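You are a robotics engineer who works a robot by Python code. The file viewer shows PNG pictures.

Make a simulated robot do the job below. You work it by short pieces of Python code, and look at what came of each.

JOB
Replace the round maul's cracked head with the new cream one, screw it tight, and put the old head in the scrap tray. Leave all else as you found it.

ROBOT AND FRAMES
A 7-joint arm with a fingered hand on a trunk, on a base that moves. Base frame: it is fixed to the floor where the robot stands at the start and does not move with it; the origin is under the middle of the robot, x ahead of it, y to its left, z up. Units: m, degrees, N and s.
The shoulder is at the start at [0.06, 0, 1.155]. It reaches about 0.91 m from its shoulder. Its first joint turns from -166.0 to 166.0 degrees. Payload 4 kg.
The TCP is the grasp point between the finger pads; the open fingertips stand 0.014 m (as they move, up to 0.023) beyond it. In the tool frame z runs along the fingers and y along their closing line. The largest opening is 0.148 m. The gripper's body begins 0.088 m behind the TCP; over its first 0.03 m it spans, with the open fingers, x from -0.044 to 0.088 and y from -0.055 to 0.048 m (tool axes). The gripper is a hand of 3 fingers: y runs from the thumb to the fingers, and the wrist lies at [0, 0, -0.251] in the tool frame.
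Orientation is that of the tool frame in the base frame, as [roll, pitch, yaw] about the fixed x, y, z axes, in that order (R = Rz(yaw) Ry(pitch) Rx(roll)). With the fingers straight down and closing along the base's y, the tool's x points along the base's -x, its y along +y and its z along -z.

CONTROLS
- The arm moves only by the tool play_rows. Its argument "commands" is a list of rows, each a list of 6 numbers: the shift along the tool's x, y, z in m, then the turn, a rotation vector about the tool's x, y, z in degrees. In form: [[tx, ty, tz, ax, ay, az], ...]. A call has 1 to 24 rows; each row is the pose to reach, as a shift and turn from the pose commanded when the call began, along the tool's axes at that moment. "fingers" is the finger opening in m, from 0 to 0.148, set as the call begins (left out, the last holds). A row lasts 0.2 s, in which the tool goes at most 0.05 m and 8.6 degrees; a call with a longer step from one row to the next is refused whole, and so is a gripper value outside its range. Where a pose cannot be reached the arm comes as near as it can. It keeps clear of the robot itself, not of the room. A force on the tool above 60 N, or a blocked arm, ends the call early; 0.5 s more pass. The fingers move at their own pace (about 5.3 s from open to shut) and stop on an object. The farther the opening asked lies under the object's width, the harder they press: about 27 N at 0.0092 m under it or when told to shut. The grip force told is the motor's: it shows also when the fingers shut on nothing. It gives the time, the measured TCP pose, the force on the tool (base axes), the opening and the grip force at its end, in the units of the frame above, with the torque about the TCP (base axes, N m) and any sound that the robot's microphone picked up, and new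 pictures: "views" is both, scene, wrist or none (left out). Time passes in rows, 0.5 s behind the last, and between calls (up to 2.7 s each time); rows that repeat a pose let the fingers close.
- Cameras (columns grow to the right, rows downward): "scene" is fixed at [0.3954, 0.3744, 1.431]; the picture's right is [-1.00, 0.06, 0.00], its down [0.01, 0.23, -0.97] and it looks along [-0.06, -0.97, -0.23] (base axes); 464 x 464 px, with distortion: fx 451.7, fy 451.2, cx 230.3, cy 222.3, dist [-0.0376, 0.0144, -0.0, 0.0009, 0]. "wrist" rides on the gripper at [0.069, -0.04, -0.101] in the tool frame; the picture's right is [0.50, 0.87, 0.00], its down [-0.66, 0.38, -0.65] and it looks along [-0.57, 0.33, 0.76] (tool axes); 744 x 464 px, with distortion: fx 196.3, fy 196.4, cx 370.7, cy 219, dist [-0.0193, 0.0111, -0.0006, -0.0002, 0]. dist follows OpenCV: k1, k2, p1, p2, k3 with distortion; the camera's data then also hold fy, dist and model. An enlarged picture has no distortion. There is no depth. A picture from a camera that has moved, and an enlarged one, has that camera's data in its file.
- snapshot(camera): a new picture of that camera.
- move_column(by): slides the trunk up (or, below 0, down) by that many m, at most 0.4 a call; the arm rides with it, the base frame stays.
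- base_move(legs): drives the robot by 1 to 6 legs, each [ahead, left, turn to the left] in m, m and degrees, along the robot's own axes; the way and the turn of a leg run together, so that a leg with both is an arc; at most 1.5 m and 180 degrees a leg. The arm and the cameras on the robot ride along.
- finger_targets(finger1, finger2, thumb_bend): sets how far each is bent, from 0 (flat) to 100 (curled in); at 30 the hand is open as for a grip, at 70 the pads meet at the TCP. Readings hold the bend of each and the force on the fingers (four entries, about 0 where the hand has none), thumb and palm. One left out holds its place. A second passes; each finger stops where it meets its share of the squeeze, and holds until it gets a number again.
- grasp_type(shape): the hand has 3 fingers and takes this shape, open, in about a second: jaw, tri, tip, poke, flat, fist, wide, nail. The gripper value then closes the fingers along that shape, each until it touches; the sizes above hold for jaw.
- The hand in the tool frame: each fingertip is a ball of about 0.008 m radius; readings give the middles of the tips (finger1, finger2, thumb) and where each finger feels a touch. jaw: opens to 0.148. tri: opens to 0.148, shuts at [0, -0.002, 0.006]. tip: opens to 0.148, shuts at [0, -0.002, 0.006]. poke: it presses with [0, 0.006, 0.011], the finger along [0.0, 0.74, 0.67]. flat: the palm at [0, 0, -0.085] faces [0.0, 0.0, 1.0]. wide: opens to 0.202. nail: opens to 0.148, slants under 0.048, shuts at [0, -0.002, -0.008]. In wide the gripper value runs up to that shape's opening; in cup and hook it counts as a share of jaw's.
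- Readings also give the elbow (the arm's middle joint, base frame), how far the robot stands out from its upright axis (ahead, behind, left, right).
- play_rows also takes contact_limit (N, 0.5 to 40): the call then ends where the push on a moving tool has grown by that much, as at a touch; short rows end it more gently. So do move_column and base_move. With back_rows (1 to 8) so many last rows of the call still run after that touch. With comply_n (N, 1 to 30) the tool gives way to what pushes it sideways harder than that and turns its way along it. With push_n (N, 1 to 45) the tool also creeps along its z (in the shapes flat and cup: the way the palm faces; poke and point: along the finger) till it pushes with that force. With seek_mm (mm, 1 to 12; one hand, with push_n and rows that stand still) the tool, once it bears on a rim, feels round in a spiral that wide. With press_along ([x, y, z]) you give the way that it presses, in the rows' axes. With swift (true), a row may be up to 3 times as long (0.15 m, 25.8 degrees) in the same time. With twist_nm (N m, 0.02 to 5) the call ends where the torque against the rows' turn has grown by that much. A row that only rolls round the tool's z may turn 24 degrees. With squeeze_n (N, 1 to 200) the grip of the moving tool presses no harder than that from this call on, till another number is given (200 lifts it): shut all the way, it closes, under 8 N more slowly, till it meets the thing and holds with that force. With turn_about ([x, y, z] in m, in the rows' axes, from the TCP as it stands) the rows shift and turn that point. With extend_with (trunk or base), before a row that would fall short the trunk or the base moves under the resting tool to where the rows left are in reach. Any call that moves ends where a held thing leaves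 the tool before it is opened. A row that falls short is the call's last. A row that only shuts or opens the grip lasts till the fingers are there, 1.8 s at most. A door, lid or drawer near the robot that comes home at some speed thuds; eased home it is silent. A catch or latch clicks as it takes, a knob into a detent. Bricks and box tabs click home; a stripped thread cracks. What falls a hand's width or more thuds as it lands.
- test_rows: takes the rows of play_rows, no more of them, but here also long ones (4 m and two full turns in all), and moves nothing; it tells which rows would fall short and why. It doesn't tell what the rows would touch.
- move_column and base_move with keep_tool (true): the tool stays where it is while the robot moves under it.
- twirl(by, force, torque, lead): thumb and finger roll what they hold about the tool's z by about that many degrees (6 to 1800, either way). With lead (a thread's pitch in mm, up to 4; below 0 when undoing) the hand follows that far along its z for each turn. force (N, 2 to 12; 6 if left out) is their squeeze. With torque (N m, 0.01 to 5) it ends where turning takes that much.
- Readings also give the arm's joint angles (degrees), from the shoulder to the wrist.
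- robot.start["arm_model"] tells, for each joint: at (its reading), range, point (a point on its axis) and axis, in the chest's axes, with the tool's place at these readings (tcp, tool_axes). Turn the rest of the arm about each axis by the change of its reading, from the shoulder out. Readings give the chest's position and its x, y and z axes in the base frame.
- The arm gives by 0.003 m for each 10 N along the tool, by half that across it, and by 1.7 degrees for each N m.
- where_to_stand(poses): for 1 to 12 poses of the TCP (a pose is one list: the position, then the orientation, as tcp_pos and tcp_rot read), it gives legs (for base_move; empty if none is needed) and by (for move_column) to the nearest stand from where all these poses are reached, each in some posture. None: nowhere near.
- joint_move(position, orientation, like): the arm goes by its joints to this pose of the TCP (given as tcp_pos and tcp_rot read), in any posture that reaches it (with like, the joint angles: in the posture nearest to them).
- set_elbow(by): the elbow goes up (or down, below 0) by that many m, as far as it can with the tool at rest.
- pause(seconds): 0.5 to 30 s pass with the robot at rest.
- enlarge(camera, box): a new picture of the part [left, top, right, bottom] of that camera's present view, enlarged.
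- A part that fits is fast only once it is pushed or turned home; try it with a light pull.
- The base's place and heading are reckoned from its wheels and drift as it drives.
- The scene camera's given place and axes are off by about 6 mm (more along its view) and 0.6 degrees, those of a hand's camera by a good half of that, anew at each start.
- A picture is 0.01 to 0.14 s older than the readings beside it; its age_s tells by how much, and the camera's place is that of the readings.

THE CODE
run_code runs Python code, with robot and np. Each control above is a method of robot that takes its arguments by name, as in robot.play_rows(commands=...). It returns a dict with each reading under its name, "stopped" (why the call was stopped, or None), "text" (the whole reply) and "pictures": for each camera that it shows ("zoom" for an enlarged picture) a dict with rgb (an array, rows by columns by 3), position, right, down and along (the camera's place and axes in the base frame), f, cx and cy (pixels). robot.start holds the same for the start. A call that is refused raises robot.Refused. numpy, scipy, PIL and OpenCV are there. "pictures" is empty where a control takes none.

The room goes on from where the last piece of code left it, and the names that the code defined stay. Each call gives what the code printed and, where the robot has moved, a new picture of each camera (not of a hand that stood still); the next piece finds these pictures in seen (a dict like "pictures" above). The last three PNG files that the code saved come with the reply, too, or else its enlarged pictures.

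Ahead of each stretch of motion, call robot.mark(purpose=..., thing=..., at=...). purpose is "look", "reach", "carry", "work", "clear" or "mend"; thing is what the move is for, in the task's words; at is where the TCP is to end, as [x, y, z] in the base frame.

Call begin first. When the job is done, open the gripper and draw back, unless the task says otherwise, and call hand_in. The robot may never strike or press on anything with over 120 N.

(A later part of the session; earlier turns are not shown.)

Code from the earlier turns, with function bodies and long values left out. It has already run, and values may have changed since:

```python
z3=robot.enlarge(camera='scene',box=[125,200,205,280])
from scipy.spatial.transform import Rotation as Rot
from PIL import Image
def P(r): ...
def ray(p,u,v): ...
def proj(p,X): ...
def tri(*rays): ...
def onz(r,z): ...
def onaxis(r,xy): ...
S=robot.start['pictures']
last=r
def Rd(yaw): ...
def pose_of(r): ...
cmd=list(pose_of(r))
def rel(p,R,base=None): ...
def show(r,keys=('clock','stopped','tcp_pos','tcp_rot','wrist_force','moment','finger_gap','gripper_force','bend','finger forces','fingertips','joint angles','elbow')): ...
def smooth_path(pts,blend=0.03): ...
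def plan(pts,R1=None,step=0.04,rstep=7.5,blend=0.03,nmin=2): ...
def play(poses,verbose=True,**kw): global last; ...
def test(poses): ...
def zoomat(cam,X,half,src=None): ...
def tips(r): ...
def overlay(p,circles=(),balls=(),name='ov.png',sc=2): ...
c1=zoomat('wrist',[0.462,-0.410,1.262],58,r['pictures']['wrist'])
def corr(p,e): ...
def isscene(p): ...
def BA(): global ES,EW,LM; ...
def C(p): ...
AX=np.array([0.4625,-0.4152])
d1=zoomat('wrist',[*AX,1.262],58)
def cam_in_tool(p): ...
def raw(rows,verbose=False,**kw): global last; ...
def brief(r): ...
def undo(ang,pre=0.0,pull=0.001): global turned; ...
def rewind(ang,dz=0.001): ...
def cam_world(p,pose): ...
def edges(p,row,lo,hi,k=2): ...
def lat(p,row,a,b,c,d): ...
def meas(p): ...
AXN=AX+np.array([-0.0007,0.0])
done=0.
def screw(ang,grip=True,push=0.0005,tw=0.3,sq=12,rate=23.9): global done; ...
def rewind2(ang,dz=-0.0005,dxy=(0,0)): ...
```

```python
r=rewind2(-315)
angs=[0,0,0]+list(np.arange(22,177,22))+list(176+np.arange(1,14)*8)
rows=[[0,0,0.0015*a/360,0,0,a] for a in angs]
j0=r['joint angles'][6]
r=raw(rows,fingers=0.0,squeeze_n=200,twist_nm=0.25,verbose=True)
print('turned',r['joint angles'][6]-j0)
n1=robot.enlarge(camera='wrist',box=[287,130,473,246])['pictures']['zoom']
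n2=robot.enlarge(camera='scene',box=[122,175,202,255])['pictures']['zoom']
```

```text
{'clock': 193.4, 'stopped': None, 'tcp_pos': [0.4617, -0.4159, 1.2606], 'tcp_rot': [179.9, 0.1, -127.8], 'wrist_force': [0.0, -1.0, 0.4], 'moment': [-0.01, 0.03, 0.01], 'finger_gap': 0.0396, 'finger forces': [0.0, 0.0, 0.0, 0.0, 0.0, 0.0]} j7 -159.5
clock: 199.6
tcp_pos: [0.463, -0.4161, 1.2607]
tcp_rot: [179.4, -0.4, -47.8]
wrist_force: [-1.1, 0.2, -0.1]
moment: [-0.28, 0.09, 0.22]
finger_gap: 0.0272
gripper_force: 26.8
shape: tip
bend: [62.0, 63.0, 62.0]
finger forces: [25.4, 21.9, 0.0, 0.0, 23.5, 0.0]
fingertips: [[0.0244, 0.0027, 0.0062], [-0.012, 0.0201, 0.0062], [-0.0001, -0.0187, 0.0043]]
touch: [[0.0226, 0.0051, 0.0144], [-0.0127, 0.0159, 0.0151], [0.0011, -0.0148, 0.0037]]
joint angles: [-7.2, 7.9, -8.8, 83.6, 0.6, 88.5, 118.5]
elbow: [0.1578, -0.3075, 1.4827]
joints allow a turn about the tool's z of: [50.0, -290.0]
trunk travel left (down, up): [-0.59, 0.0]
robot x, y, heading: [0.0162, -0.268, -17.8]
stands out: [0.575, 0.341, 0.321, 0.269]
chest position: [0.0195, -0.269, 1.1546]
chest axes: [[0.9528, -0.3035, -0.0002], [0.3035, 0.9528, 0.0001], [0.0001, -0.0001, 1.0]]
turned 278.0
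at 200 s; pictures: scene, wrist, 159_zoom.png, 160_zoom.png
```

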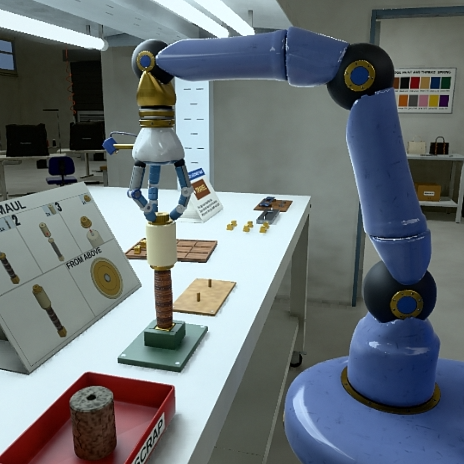

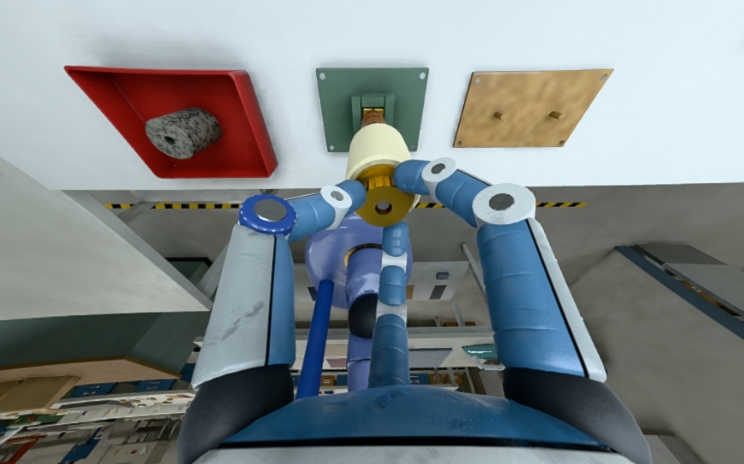

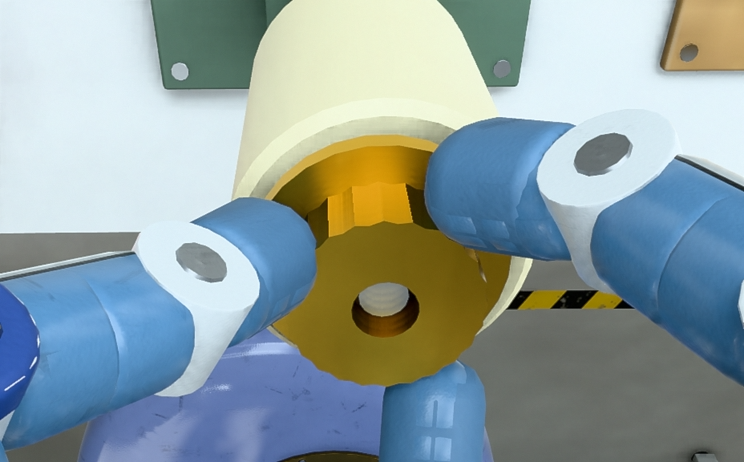

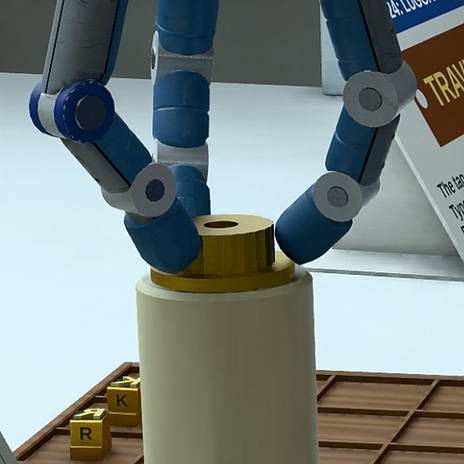

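```python
n1_prev=n1
r=raw([[0,0,-0.0002*i,0,0,4*i] for i in range(1,4)]+[[0,0,-0.0006,0,0,12]]*2,twist_nm=0.3,verbose=True)
n1=robot.enlarge(camera='wrist',box=[287,130,473,246])['pictures']['zoom']
n2=robot.enlarge(camera='scene',box=[122,175,202,255])['pictures']['zoom']
```

```text
clock: 201.3
tcp_pos: [0.4627, -0.4161, 1.2601]
tcp_rot: [179.8, -0.4, -59.6]
wrist_force: [0.4, 0.2, -5.4]
mean force: [0.19, 0.02, -0.8]
moment: [-0.24, -0.08, 0.28]
finger_gap: 0.0266
gripper_force: 27.2
shape: tip
bend: [62.0, 65.0, 62.0]
finger forces: [25.7, 21.4, 0.0, 0.0, 26.7, 0.0]
fingertips: [[0.0269, 0.0007, 0.0058], [-0.0068, 0.0221, 0.005], [-0.0001, -0.0187, 0.0043]]
touch: [[0.0244, 0.0018, 0.0148], [-0.0077, 0.0193, 0.0141], [0.0009, -0.0155, 0.0039]]
joint angles: [-7.8, 7.5, -9.6, 84.1, 0.9, 88.2, 130.1]
elbow: [0.1529, -0.3065, 1.4846]
joints allow a turn about the tool's z of: [40.0, -300.0]
trunk travel left (down, up): [-0.59, 0.0]
robot x, y, heading: [0.0162, -0.268, -17.8]
stands out: [0.573, 0.341, 0.322, 0.269]
chest position: [0.0203, -0.2694, 1.1551]
chest axes: [[0.9528, -0.3035, -0.0007], [0.3035, 0.9528, -0.0001], [0.0007, -0.0001, 1.0]]
at 201 s; pictures: scene, wrist, 163_zoom.png, 164_zoom.png
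```

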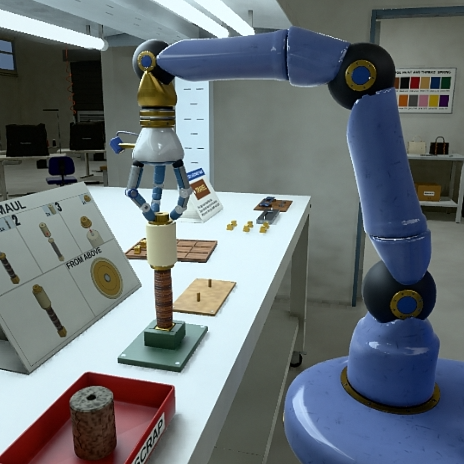

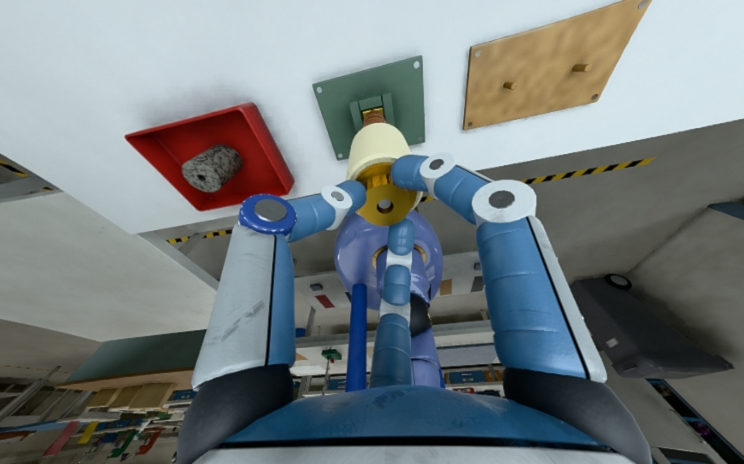

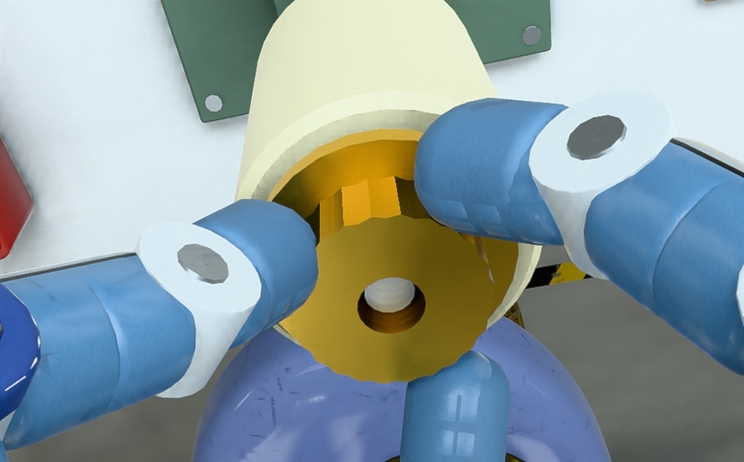

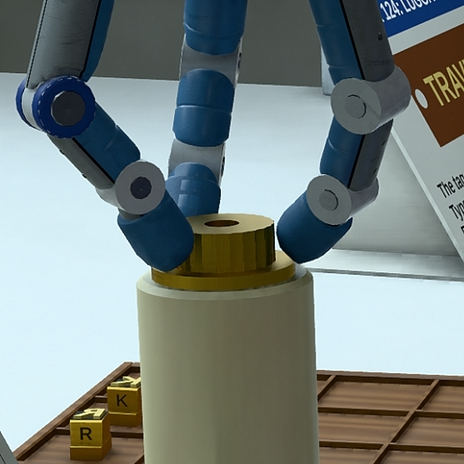

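```python
from scipy.ndimage import map_coordinates
def flute_profile(p,cuv,yaw,z0=0.002):
    q=cam_in_tool(p); c=onz(ray(q,*cuv),z0); im=q['rgb'].astype(float)
    A=np.arange(-80,20,0.25); out=[]
    for dz in np.linspace(-0.003,0.008,45):
        uv=np.array([proj(q,c+[0.0158*np.cos(np.radians(a)),0.0158*np.sin(np.radians(a)),dz]) for a in A])
        out.append(np.stack([map_coordinates(im[...,k],[uv[:,1],uv[:,0]],order=1) for k in range(3)],-1))
    out=np.array(out); g=np.abs(np.diff(out[22:38].mean(0),axis=0)).sum(1)
    from scipy.signal import find_peaks
    pk,_=find_peaks(g,height=6,distance=8)
    print('centre',c,'edges (world az)',[(round(yaw-(A[i]+0.125),1),int(g[i])) for i in pk])
    return out
o1=flute_profile(n1_prev,(385.5,310),-47.8); o2=flute_profile(n1,(391.5,305.5),-59.6)
Image.fromarray(np.vstack([o1,o2]).astype(np.uint8)).resize((1200,360)).save('fl.png')
p1=robot.enlarge(camera='scene',box=[125,290,205,370])['pictures']['zoom']
Image.fromarray(p1['rgb'].astype(np.uint8)).save('p1.png')
p1w=robot.enlarge(camera='wrist',box=[312,70,436,147])['pictures']['zoom']
Image.fromarray(p1w['rgb'].astype(np.uint8)).save('p1w.png')
```

```text
centre [0.0021 0.0018 0.002 ] edges (world az) [(np.float64(28.1), 13), (np.float64(16.3), 59), (np.float64(7.3), 7), (np.float64(1.1), 21), (np.float64(-30.2), 72), (np.float64(-40.4), 18), (np.float64(-42.7), 10)]
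centre [0.0033 0.0022 0.002 ] edges (world az) [(np.float64(19.3), 21), (np.float64(15.3), 67), (np.float64(4.5), 6), (np.float64(-0.7), 59), (np.float64(-16.5), 14), (np.float64(-32.2), 81), (np.float64(-44.7), 10), (np.float64(-47.0), 8)]
at 201 s; pictures: fl.png, p1.png, p1w.png
```

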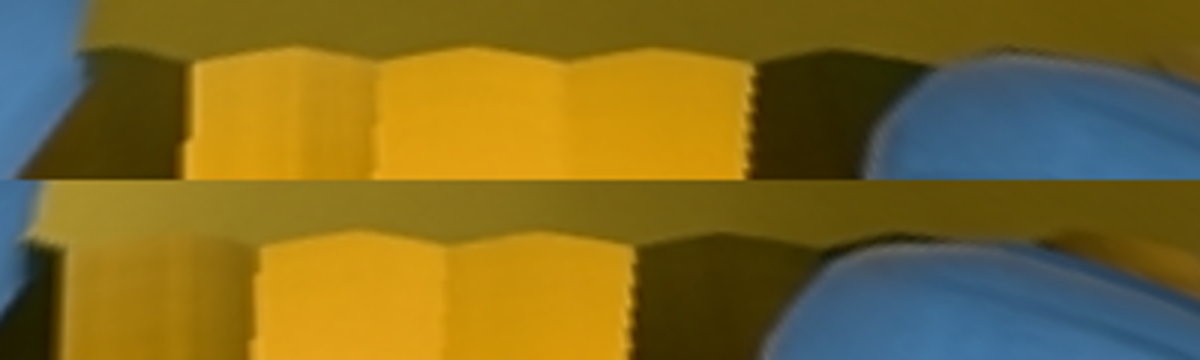

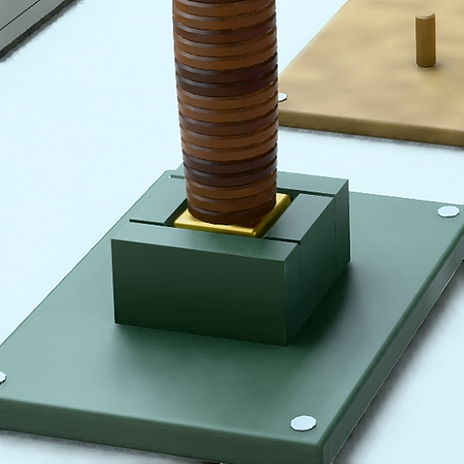

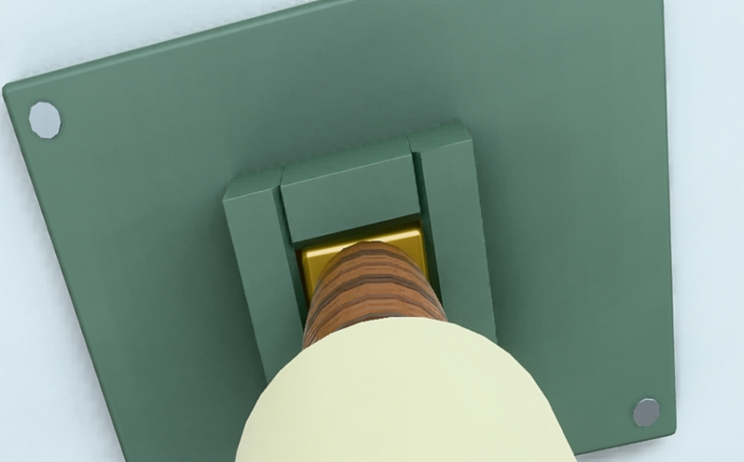

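```python
n1_prev=n1
r=raw([[0,0,0.0003,0,0,0]]*5,fingers=0.0,squeeze_n=18,verbose=True)
n1=robot.enlarge(camera='wrist',box=[287,130,473,246])['pictures']['zoom']
n2=robot.enlarge(camera='scene',box=[122,175,202,255])['pictures']['zoom']
p2w=robot.enlarge(camera='wrist',box=[312,70,436,147])['pictures']['zoom']
```

```text
clock: 202.4
tcp_pos: [0.4626, -0.4161, 1.2602]
tcp_rot: [-179.9, -0.3, -59.4]
wrist_force: [0.6, 0.1, -2.6]
mean force: [0.72, 0.18, -2.99]
moment: [-0.15, -0.11, 0.26]
finger_gap: 0.0263
gripper_force: 18.3
shape: tip
bend: [62.0, 64.0, 62.0]
finger forces: [18.7, 16.2, 0.0, 0.0, 18.9, 0.0]
fingertips: [[0.0269, 0.0007, 0.0058], [-0.0068, 0.0221, 0.005], [-0.0001, -0.0187, 0.0043]]
touch: [[0.0247, 0.0025, 0.0148], [-0.0093, 0.0189, 0.0142], [0.0009, -0.015, 0.0042]]
joint angles: [-7.7, 7.5, -9.6, 84.2, 1.1, 88.2, 129.9]
elbow: [0.1534, -0.308, 1.488]
joints allow a turn about the tool's z of: [40.0, -300.0]
trunk travel left (down, up): [-0.59, 0.0]
robot x, y, heading: [0.0162, -0.268, -17.8]
stands out: [0.573, 0.341, 0.322, 0.269]
chest position: [0.0202, -0.2693, 1.1552]
chest axes: [[0.9528, -0.3035, -0.0006], [0.3035, 0.9528, -0.0001], [0.0006, 0.0, 1.0]]
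at 202 s; pictures: scene, wrist, 169_zoom.png, 170_zoom.png, 171_zoom.png
```

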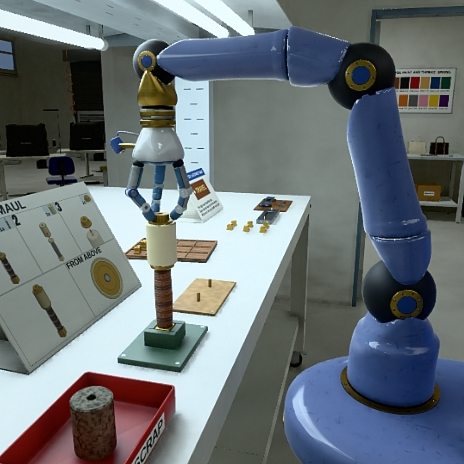

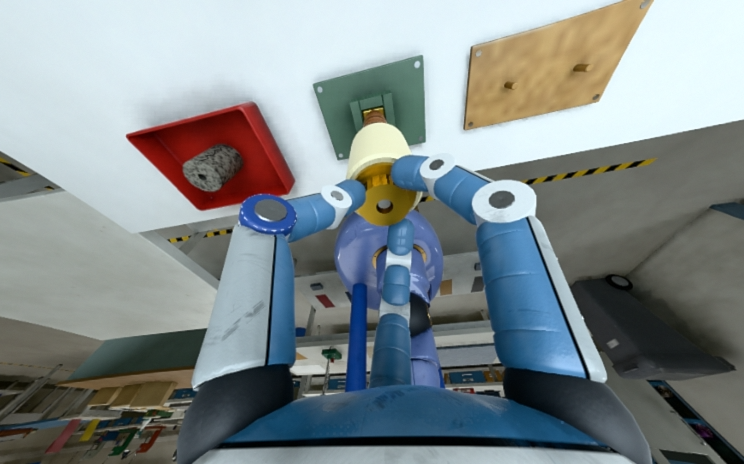

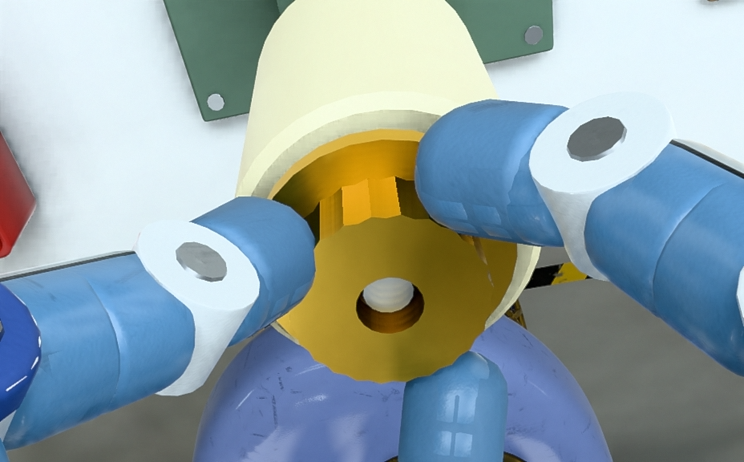

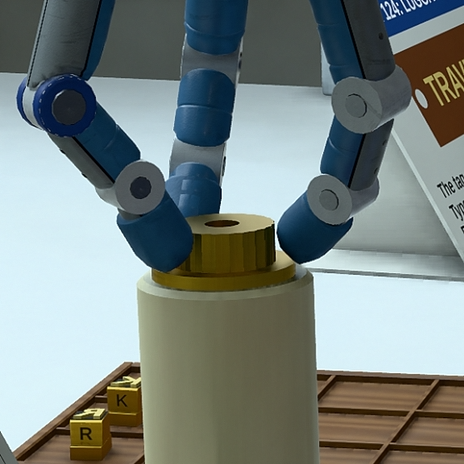

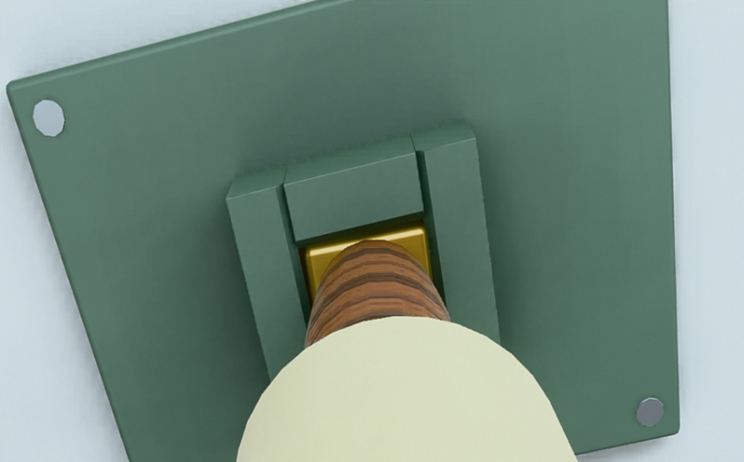

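```python
o2=flute_profile(n1,(390.5,305.5),-59.4)
c=np.array([0.003,0.0015,0])
def about(a,dz): 
    d=c-Rot.from_euler('z',a,degrees=True).apply(c); return [d[0],d[1],dz,0,0,a]
r=raw([about(0,0.0005)]*2+[about(a,0.0005) for a in (3,6,9,12,15,15,15)],fingers=0.0,squeeze_n=200,twist_nm=0.3,verbose=True)
n1=robot.enlarge(camera='wrist',box=[287,130,473,246])['pictures']['zoom']
n2=robot.enlarge(camera='scene',box=[122,175,202,255])['pictures']['zoom']
p3w=robot.enlarge(camera='wrist',box=[312,70,436,147])['pictures']['zoom']
```

```text
centre [0.0032 0.0021 0.002 ] edges (world az) [(np.float64(19.5), 19), (np.float64(14.5), 72), (np.float64(4.5), 6), (np.float64(-1.3), 60), (np.float64(-16.8), 14), (np.float64(-32.5), 84), (np.float64(-46.0), 11)]
clock: 204.7
tcp_pos: [0.4623, -0.4166, 1.2612]
tcp_rot: [-179.9, 0.2, -75.0]
wrist_force: [0.2, 0.3, -0.1]
mean force: [0.11, 0.52, -0.56]
moment: [0.06, -0.01, 0.05]
finger_gap: 0.0243
gripper_force: 27.3
shape: tip
bend: [69.0, 67.0, 63.0]
finger forces: [11.0, 23.3, 0.0, 0.0, 17.9, 0.1]
fingertips: [[0.0174, -0.0049, 0.0028], [-0.0045, 0.0215, 0.0028], [-0.0004, -0.0185, 0.0036]]
touch: [[0.0122, -0.0036, 0.0026], [-0.004, 0.0168, 0.0028], [-0.0004, -0.0133, 0.0035]]
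joint angles: [-8.4, 8.1, -10.8, 83.4, 1.7, 88.7, 145.0]
elbow: [0.1569, -0.3094, 1.4789]
joints allow a turn about the tool's z of: [30.0, -320.0]
trunk travel left (down, up): [-0.59, 0.0]
robot x, y, heading: [0.0162, -0.268, -17.8]
stands out: [0.566, 0.341, 0.322, 0.269]
chest position: [0.02, -0.2693, 1.1552]
chest axes: [[0.9528, -0.3035, -0.0004], [0.3035, 0.9528, -0.0001], [0.0004, 0.0, 1.0]]
at 205 s; pictures: scene, wrist, 174_zoom.png, 175_zoom.png, 176_zoom.png
```

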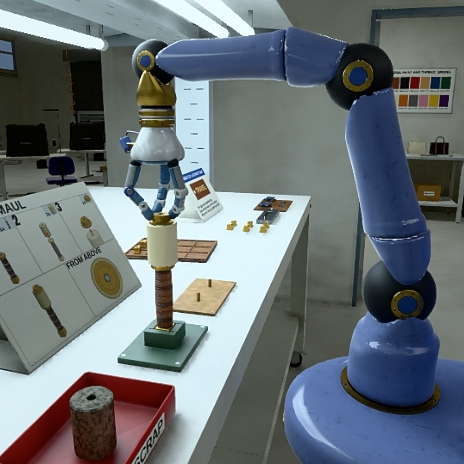

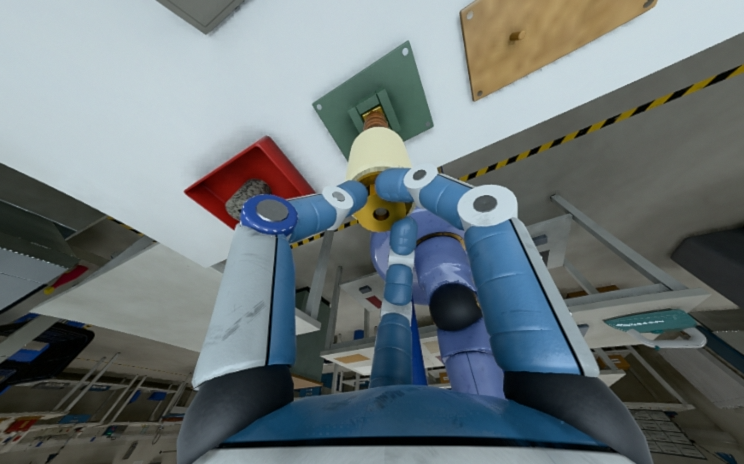

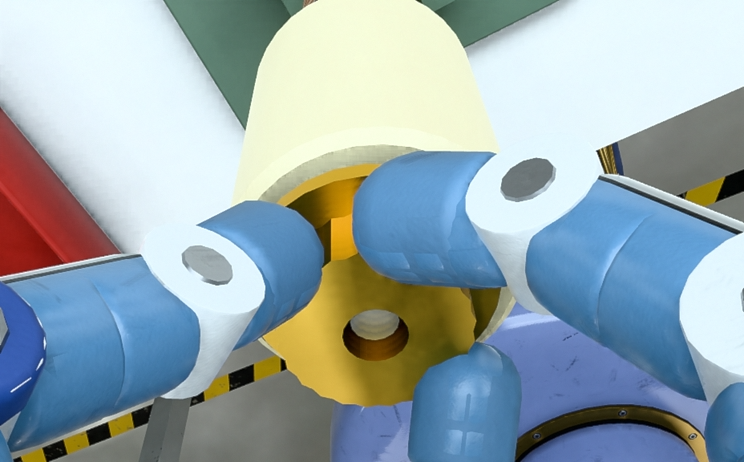

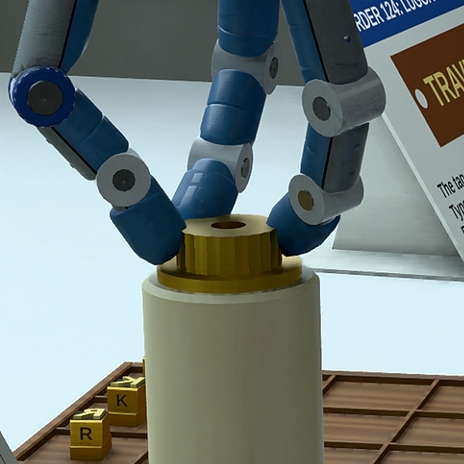

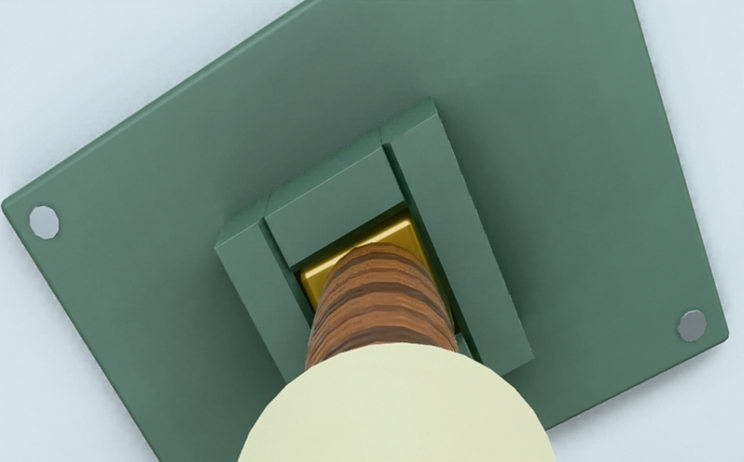

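```python
r=raw([[0,0,0,0,0,0]]*3,fingers=0.044,verbose=True)
n1=robot.enlarge(camera='wrist',box=[318,160,442,237])['pictures']['zoom']
n2=robot.enlarge(camera='scene',box=[125,200,205,280])['pictures']['zoom']
A=P(z3)['rgb'].astype(np.uint8);B=n2['rgb'].astype(np.uint8)
Image.fromarray(np.hstack([A[40:440,100:330],B[40:440,100:330]])).resize((1150,1000),Image.BICUBIC).save('cmp.png')
Image.fromarray(n1['rgb'].astype(np.uint8)).save('n1.png')
```

```text
clock: 207.0
tcp_pos: [0.4619, -0.4165, 1.2616]
tcp_rot: [-179.9, 0.1, -75.1]
wrist_force: [-0.4, 1.3, -1.4]
mean force: [0.0, -0.06, -1.26]
moment: [0.0, 0.03, -0.05]
finger_gap: 0.0443
gripper_force: 0.0
shape: tip
bend: [58.0, 58.0, 58.0]
finger forces: [0.1, 0.1, 0.0, 0.1, 0.0, 0.0]
fingertips: [[0.0255, 0.0149, 0.0059], [-0.0251, 0.0147, 0.006], [-0.0003, -0.0301, 0.0066]]
joint angles: [-8.4, 8.1, -10.8, 83.4, 1.6, 88.7, 145.1]
elbow: [0.1569, -0.3094, 1.4789]
joints allow a turn about the tool's z of: [30.0, -320.0]
trunk travel left (down, up): [-0.59, 0.0]
robot x, y, heading: [0.0162, -0.268, -17.8]
stands out: [0.565, 0.341, 0.321, 0.269]
chest position: [0.0204, -0.2691, 1.1553]
chest axes: [[0.9528, -0.3035, 0.0], [0.3035, 0.9528, -0.0001], [0.0001, 0.0001, 1.0]]
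at 207 s; pictures: scene, wrist, cmp.png, n1.png
```

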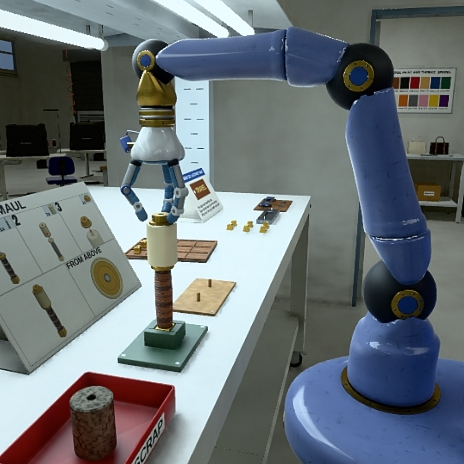

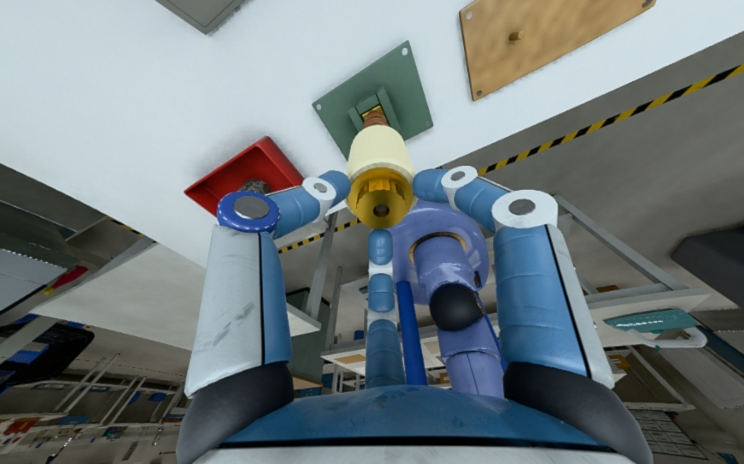

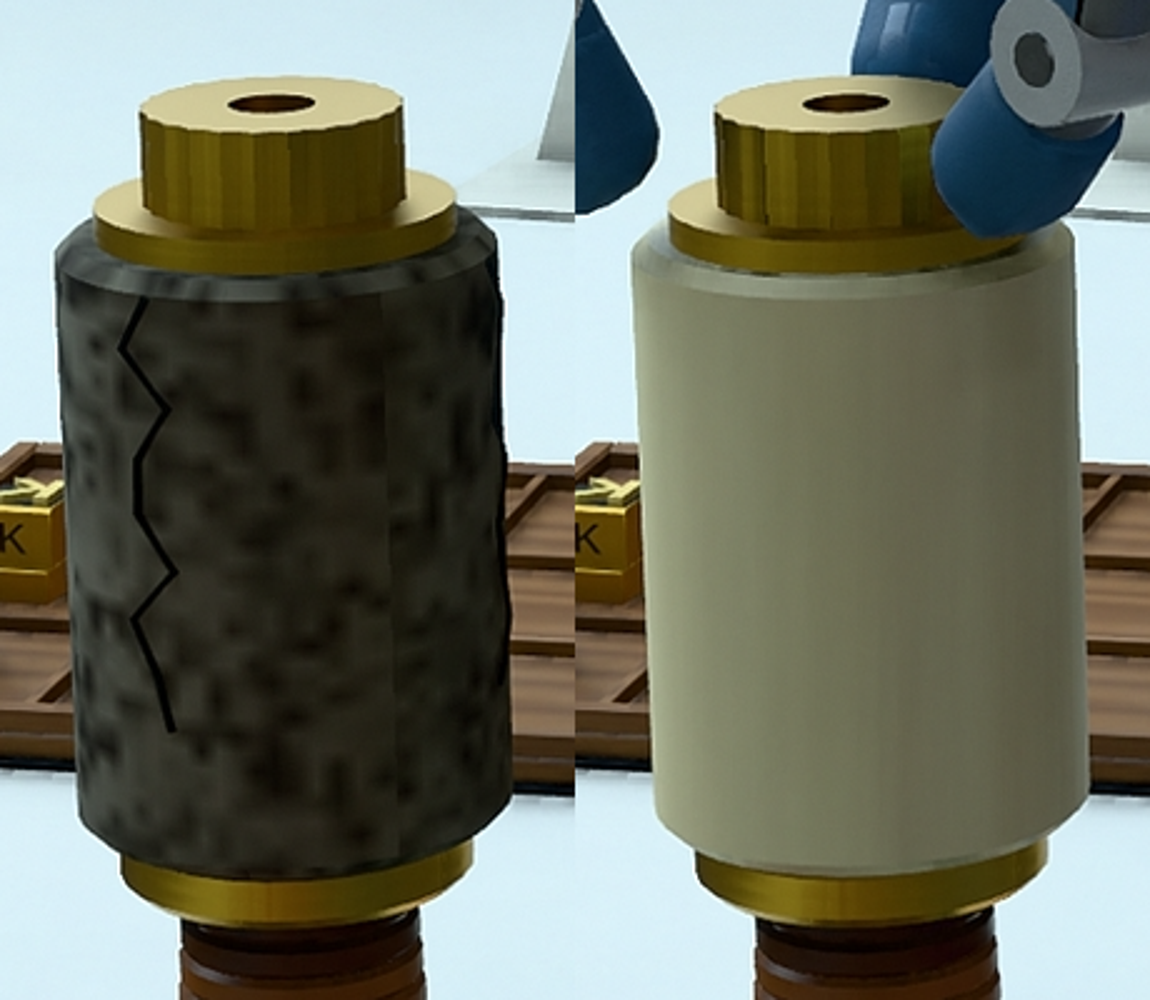

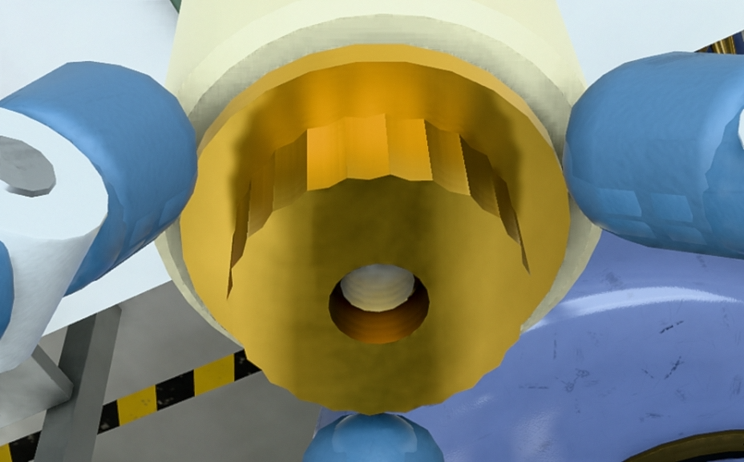

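```python
def hole_c(p):
    im=P(p)['rgb'].astype(float)[72:90,185:233].mean(2)
    bg=np.percentile(im,80); w=np.clip((bg-im-15)/(bg-110),0,1)
    yy,xx=np.mgrid[72:90,185:233]; return (w*xx).sum()/w.sum(),(w*yy).sum()/w.sum()
def vedge(p,c0,c1,r0,r1):
    im=P(p)['rgb'].astype(float); out=[]
    for c in range(c0,c1):
        g=np.abs(np.diff(im[r0:r1,c].mean(1))); i=int(np.argmax(g)); a=max(0,i-1); w=g[a:i+2]; out.append(r0+0.5+(np.arange(a,a+len(w))*w).sum()/w.sum())
    return np.mean(out)
for p in (z3,n2): print(np.round(hole_c(p),2),round(vedge(p,175,235,87,98),2),round(vedge(p,165,205,66,80),2),round(vedge(p,195,245,405,416),2))
o=flute_profile(n1,(379,303),-75.1)
o=flute_profile(c1,(400,247),72.2,z0=0.0229)
p4w=robot.enlarge(camera='wrist',box=[312,70,436,147])['pictures']['zoom']
```

```text
[208.13  81.09] 91.84 74.47 409.13
[213.32  80.58] 91.69 74.32 408.32
centre [-0.0005  0.0017  0.002 ] edges (world az) [(np.float64(-1.0), 11), (np.float64(-16.7), 93), (np.float64(-47.5), 18), (np.float64(-63.0), 70), (np.float64(-78.2), 66), (np.float64(-94.2), 19)]
centre [-0.0044  0.0043  0.0229] edges (world az) [(np.float64(132.6), 20), (np.float64(117.3), 21), (np.float64(86.6), 12), (np.float64(71.1), 31), (np.float64(55.3), 24)]
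at 207 s; pictures: 182_zoom.png
```

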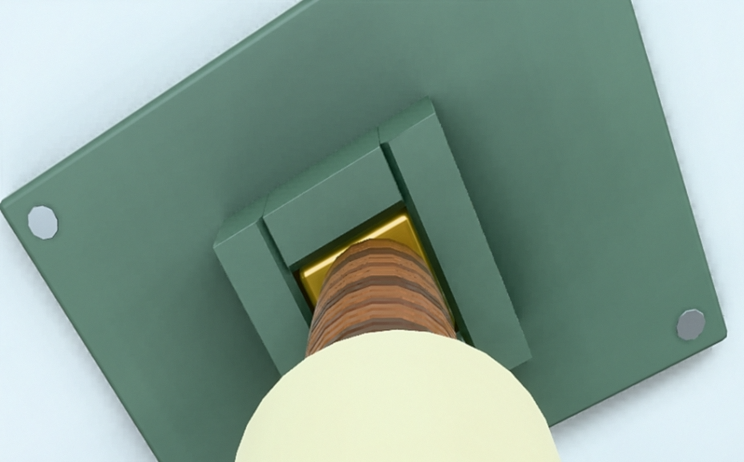

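```python
print(onaxis(ray(cam_in_tool(n1),379,303),(0,0)))
robot.mark(purpose='work',thing="screw the brass nut tight on the new head",at=[0.4622,-0.4158,1.2625])
r=raw([[0,0,-0.0004*i,0,0,-16*i] for i in range(1,4)],fingers=0.040)
r=raw([[0,0,0,0,0,0]]*3+[[0,0,0,0,0,a] for a in (6,12,18,24,29,34,38,42,42,42)],fingers=0.0,squeeze_n=17,twist_nm=0.5,verbose=True)
n1=robot.enlarge(camera='wrist',box=[318,160,442,237])['pictures']['zoom']
n2=robot.enlarge(camera='scene',box=[125,200,205,280])['pictures']['zoom']
p5w=robot.enlarge(camera='wrist',box=[312,70,436,147])['pictures']['zoom']
```

```text
[0.0007 0.0009 0.0003]
{'clock': 208.1, 'stopped': None, 'tcp_pos': [0.4629, -0.4159, 1.2619], 'tcp_rot': [-180.0, 0.1, -26.9], 'wrist_force': [0.5, 0.8, 0.2], 'moment': [0.0, 0.02, 0.0], 'finger_gap': 0.0382, 'finger forces': [0.0, 0.0, 0.1, 0.0, 0.1, 0.1]} j7 97.5
clock: 212.3
tcp_pos: [0.4638, -0.4143, 1.2612]
tcp_rot: [180.0, 0.3, -63.9]
wrist_force: [1.2, 0.9, -0.5]
moment: [0.02, 0.04, 0.49]
finger_gap: 0.026
gripper_force: 17.0
shape: tip
bend: [64.0, 63.0, 63.0]
finger forces: [20.3, 16.6, 0.0, 0.0, 15.2, 0.0]
fingertips: [[0.0207, 0.006, 0.005], [-0.019, 0.0094, 0.0053], [0.0002, -0.0177, 0.0051]]
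touch: [[0.015, 0.006, 0.0055], [-0.0151, 0.0066, 0.0052], [0.001, -0.0141, 0.0054]]
joint angles: [-7.8, 8.1, -10.0, 83.3, 1.6, 88.9, 134.0]
elbow: [0.1598, -0.3103, 1.4814]
joints allow a turn about the tool's z of: [40.0, -310.0]
trunk travel left (down, up): [-0.59, 0.0]
robot x, y, heading: [0.0162, -0.268, -17.8]
stands out: [0.573, 0.341, 0.322, 0.269]
chest position: [0.0208, -0.269, 1.1553]
chest axes: [[0.9528, -0.3035, -0.0004], [0.3035, 0.9528, -0.0003], [0.0004, 0.0002, 1.0]]
stopped in row 11: the torque grew by the amount asked; the commanded pose is now the measured one
at 212 s; pictures: scene, wrist, 185_zoom.png, 186_zoom.png, 187_zoom.png
```

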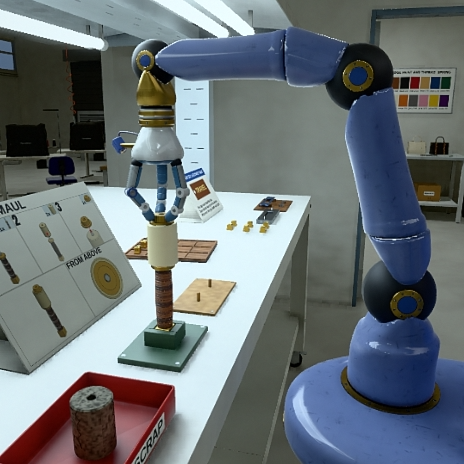

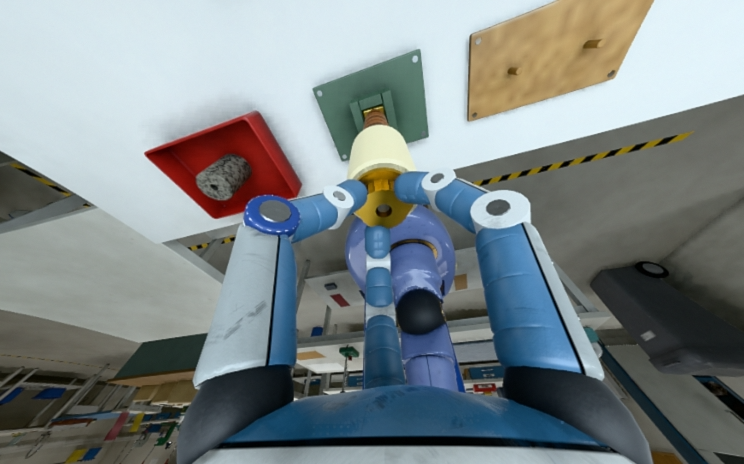

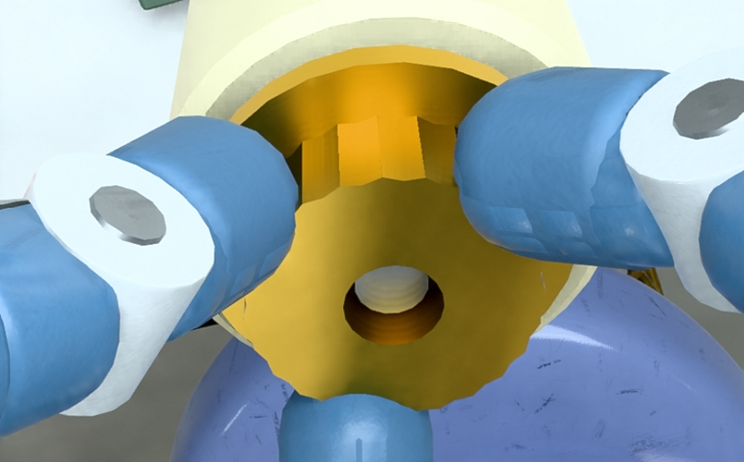

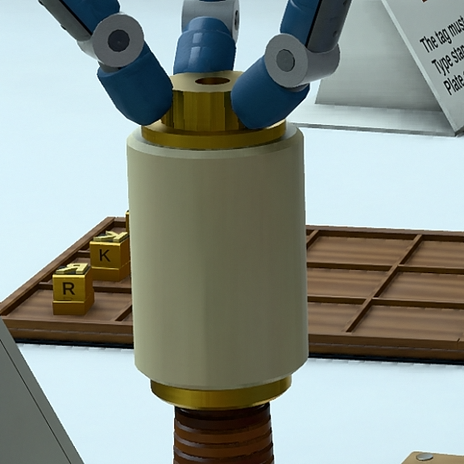

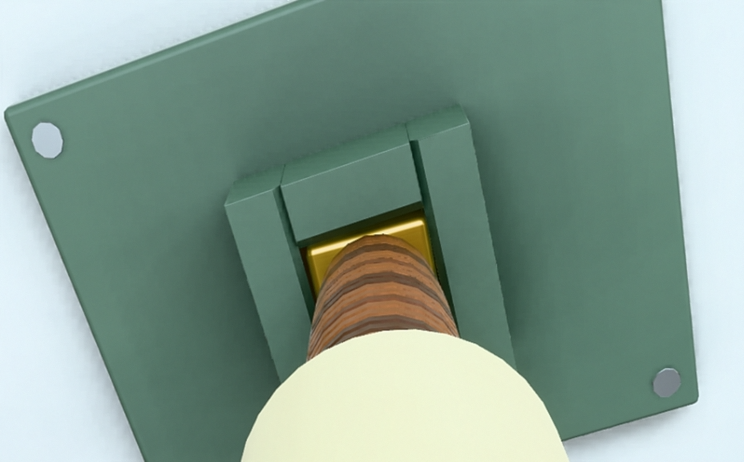

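```python
o=flute_profile(n1,(393.5,304.5),-63.9,z0=0.001)
print(np.round(hole_c(n2),2),round(vedge(n2,195,245,405,416),2), round(vedge(n2,180,228,87,98),2), round(vedge(z3,178,226,87,98),2))
import glob,os
print(sorted(os.path.basename(f) for f in glob.glob('/workdir/runs/start0/*.png'))[-30:])
def crop(p,c,h,sc):
    im=Image.fromarray(P(p)['rgb'].astype(np.uint8)); return np.array(im.crop((c[0]-h,c[1]-h,c[0]+h,c[1]+h)).resize((sc,sc),Image.BICUBIC))
Image.fromarray(np.hstack([crop(d1,(409,229),40,600),crop(n1,(394,305),60,600)])).save('cmp.png')
```

```text
centre [0.0008 0.0027 0.001 ] edges (world az) [(np.float64(6.2), 20), (np.float64(3.0), 89), (np.float64(-6.5), 6), (np.float64(-12.5), 67), (np.float64(-43.0), 63), (np.float64(-55.3), 21), (np.float64(-57.5), 6)]
[204.37  83.71] 407.94 91.31 92.08
['c3.png', 'cmp.png', 'fl.png', 'n1.png', 'ov.png', 'p1.png', 'p1w.png']
at 212 s; pictures: cmp.png
```

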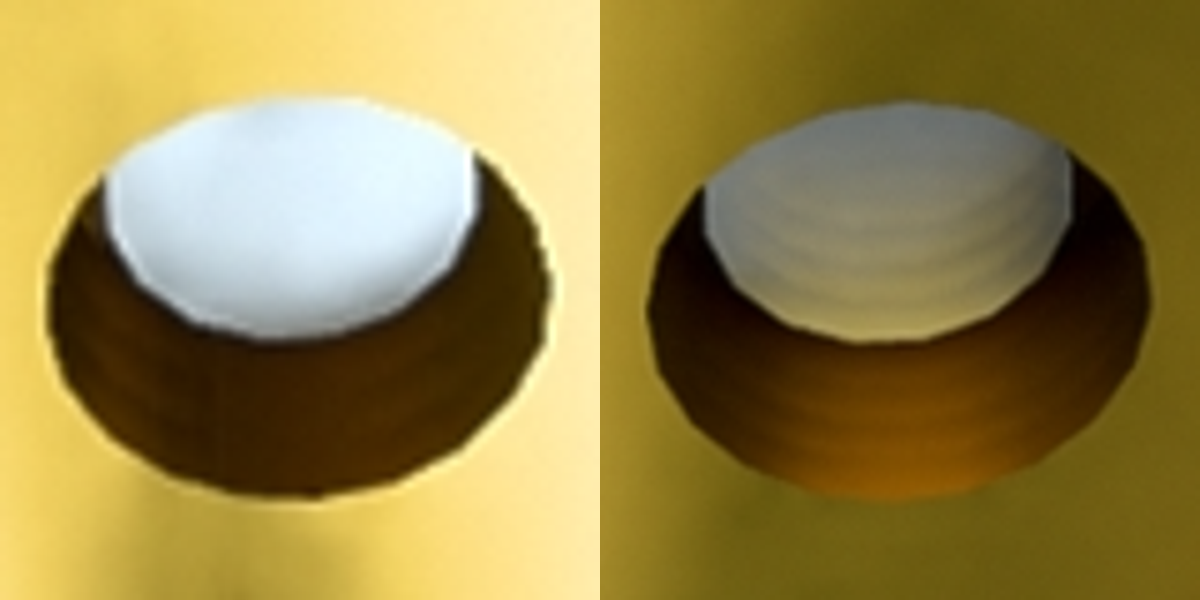

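```python
r=raw([[0,0,0,0,0,a] for a in (3,6,9,12,12)],twist_nm=0.15,verbose=True)
n1=robot.enlarge(camera='wrist',box=[318,160,442,237])['pictures']['zoom']
```

```text
clock: 213.9
tcp_pos: [0.4633, -0.4175, 1.2617]
tcp_rot: [179.6, 0.4, -75.8]
wrist_force: [2.5, -1.1, 0.7]
moment: [0.07, 0.06, 0.49]
finger_gap: 0.027
gripper_force: 16.9
shape: tip
bend: [66.0, 61.0, 63.0]
finger forces: [18.3, 22.1, 0.0, 0.0, 11.0, 0.0]
fingertips: [[0.0173, 0.0051, 0.0041], [-0.0224, 0.0122, 0.0059], [0.0002, -0.0177, 0.0051]]
touch: [[0.0118, 0.0051, 0.004], [-0.018, 0.0099, 0.0062], [-0.0009, -0.0122, 0.005]]
joint angles: [-8.5, 8.5, -11.0, 82.9, 1.7, 89.3, 145.8]
elbow: [0.159, -0.3075, 1.4827]
joints allow a turn about the tool's z of: [20.0, -320.0]
trunk travel left (down, up): [-0.59, 0.0]
robot x, y, heading: [0.0162, -0.268, -17.8]
stands out: [0.566, 0.341, 0.321, 0.269]
chest position: [0.0208, -0.2692, 1.1553]
chest axes: [[0.9528, -0.3035, -0.0004], [0.3035, 0.9528, -0.0001], [0.0004, -0.0001, 1.0]]
at 214 s; pictures: scene, wrist, 190_zoom.png
```

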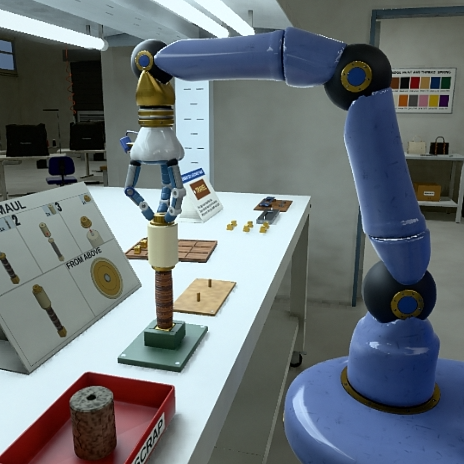

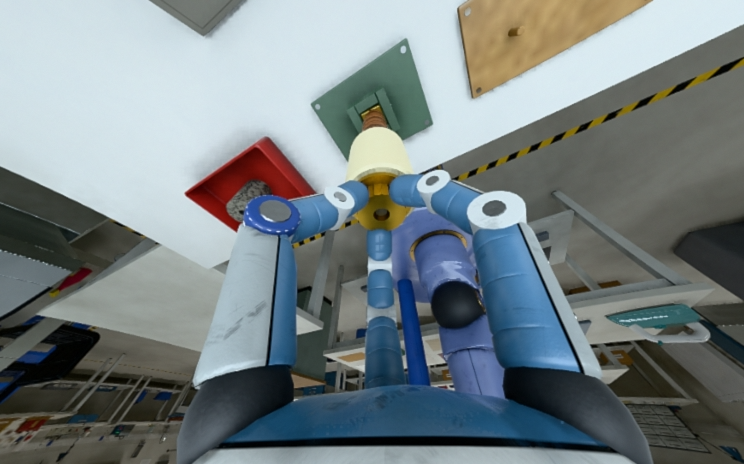

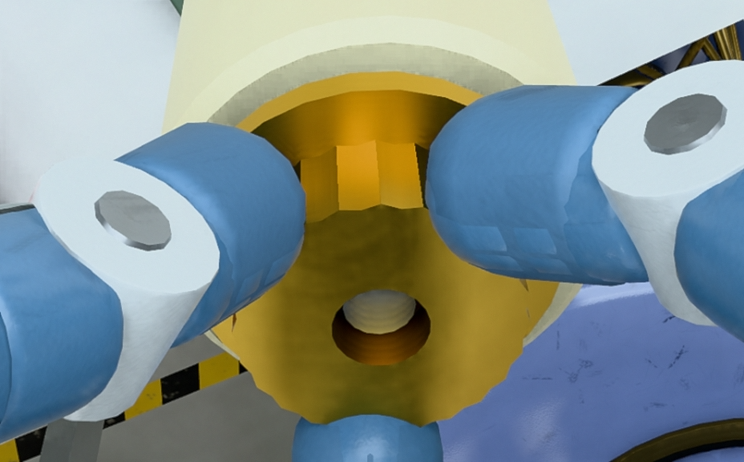

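```python
o=flute_profile(n1,(381.5,326.5),-75.8,z0=0.001)
```

```text
centre [-0.0024  0.0032  0.001 ] edges (world az) [(np.float64(-15.4), 31), (np.float64(-28.7), 47), (np.float64(-43.7), 20), (np.float64(-58.9), 85), (np.float64(-60.9), 29)]
at 214 s; pictures: none, as the robot has not moved
```

```python
robot.mark(purpose='clear',thing="the finished maul",at=[0.35,-0.378,1.33])
p0=cmd[0].copy()
r=play([(p0,cmd[1])]*3+plan([[p0[0],p0[1],1.325],[0.35,-0.378,1.33]],blend=0.035,step=0.035),fingers=0.09)
f1=robot.enlarge(camera='scene',box=[125,200,205,280])['pictures']['zoom']
f2=robot.enlarge(camera='scene',box=[0,160,304,464])['pictures']['zoom']
now=robot.snapshot(camera='scene')['pictures']['scene']
for p in (z3,f1): print(np.round(hole_c(p),2),round(vedge(p,175,235,87,98),2),round(vedge(p,165,205,66,80),2),round(vedge(p,195,245,405,416),2))
Image.fromarray(np.hstack([P(z3)['rgb'],f1['rgb']]).astype(np.uint8)).save('cmp.png')
Image.fromarray(f2['rgb'].astype(np.uint8)).save('f2.png')
d=np.clip(np.abs(now['rgb'].astype(int)-S['scene']['rgb'].astype(int))*3,0,255).astype(np.uint8)
Image.fromarray(d).resize((928,928)).save('diff.png')
```

```text
clock: 217.7
tcp_pos: [0.3487, -0.3802, 1.3315]
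tcp_rot: [179.7, 0.1, -76.6]
wrist_force: [0.6, -0.5, 0.1]
moment: [-0.02, 0.04, 0.01]
finger_gap: 0.0901
gripper_force: 0.0
shape: tip
bend: [46.0, 46.0, 46.0]
finger forces: [0.0, 0.0, 0.0, 0.0, 0.1, 0.1]
fingertips: [[0.0461, 0.0258, 0.0051], [-0.0464, 0.0274, 0.0061], [-0.0003, -0.0524, 0.0055]]
joint angles: [-10.0, -10.5, -8.8, 90.9, -1.7, 99.9, 150.0]
elbow: [0.0491, -0.2874, 1.4935]
joints allow a turn about the tool's z of: [20.0, -360.0]
trunk travel left (down, up): [-0.59, 0.0]
robot x, y, heading: [0.0162, -0.268, -17.8]
stands out: [0.445, 0.341, 0.321, 0.269]
chest position: [0.0206, -0.2692, 1.1553]
chest axes: [[0.9528, -0.3035, -0.0002], [0.3035, 0.9528, -0.0001], [0.0002, 0.0, 1.0]]
[208.13  81.09] 91.84 74.47 409.13
[207.99  81.3 ] 92.12 74.48 409.21
at 218 s; pictures: scene, wrist, cmp.png, f2.png, diff.png
```

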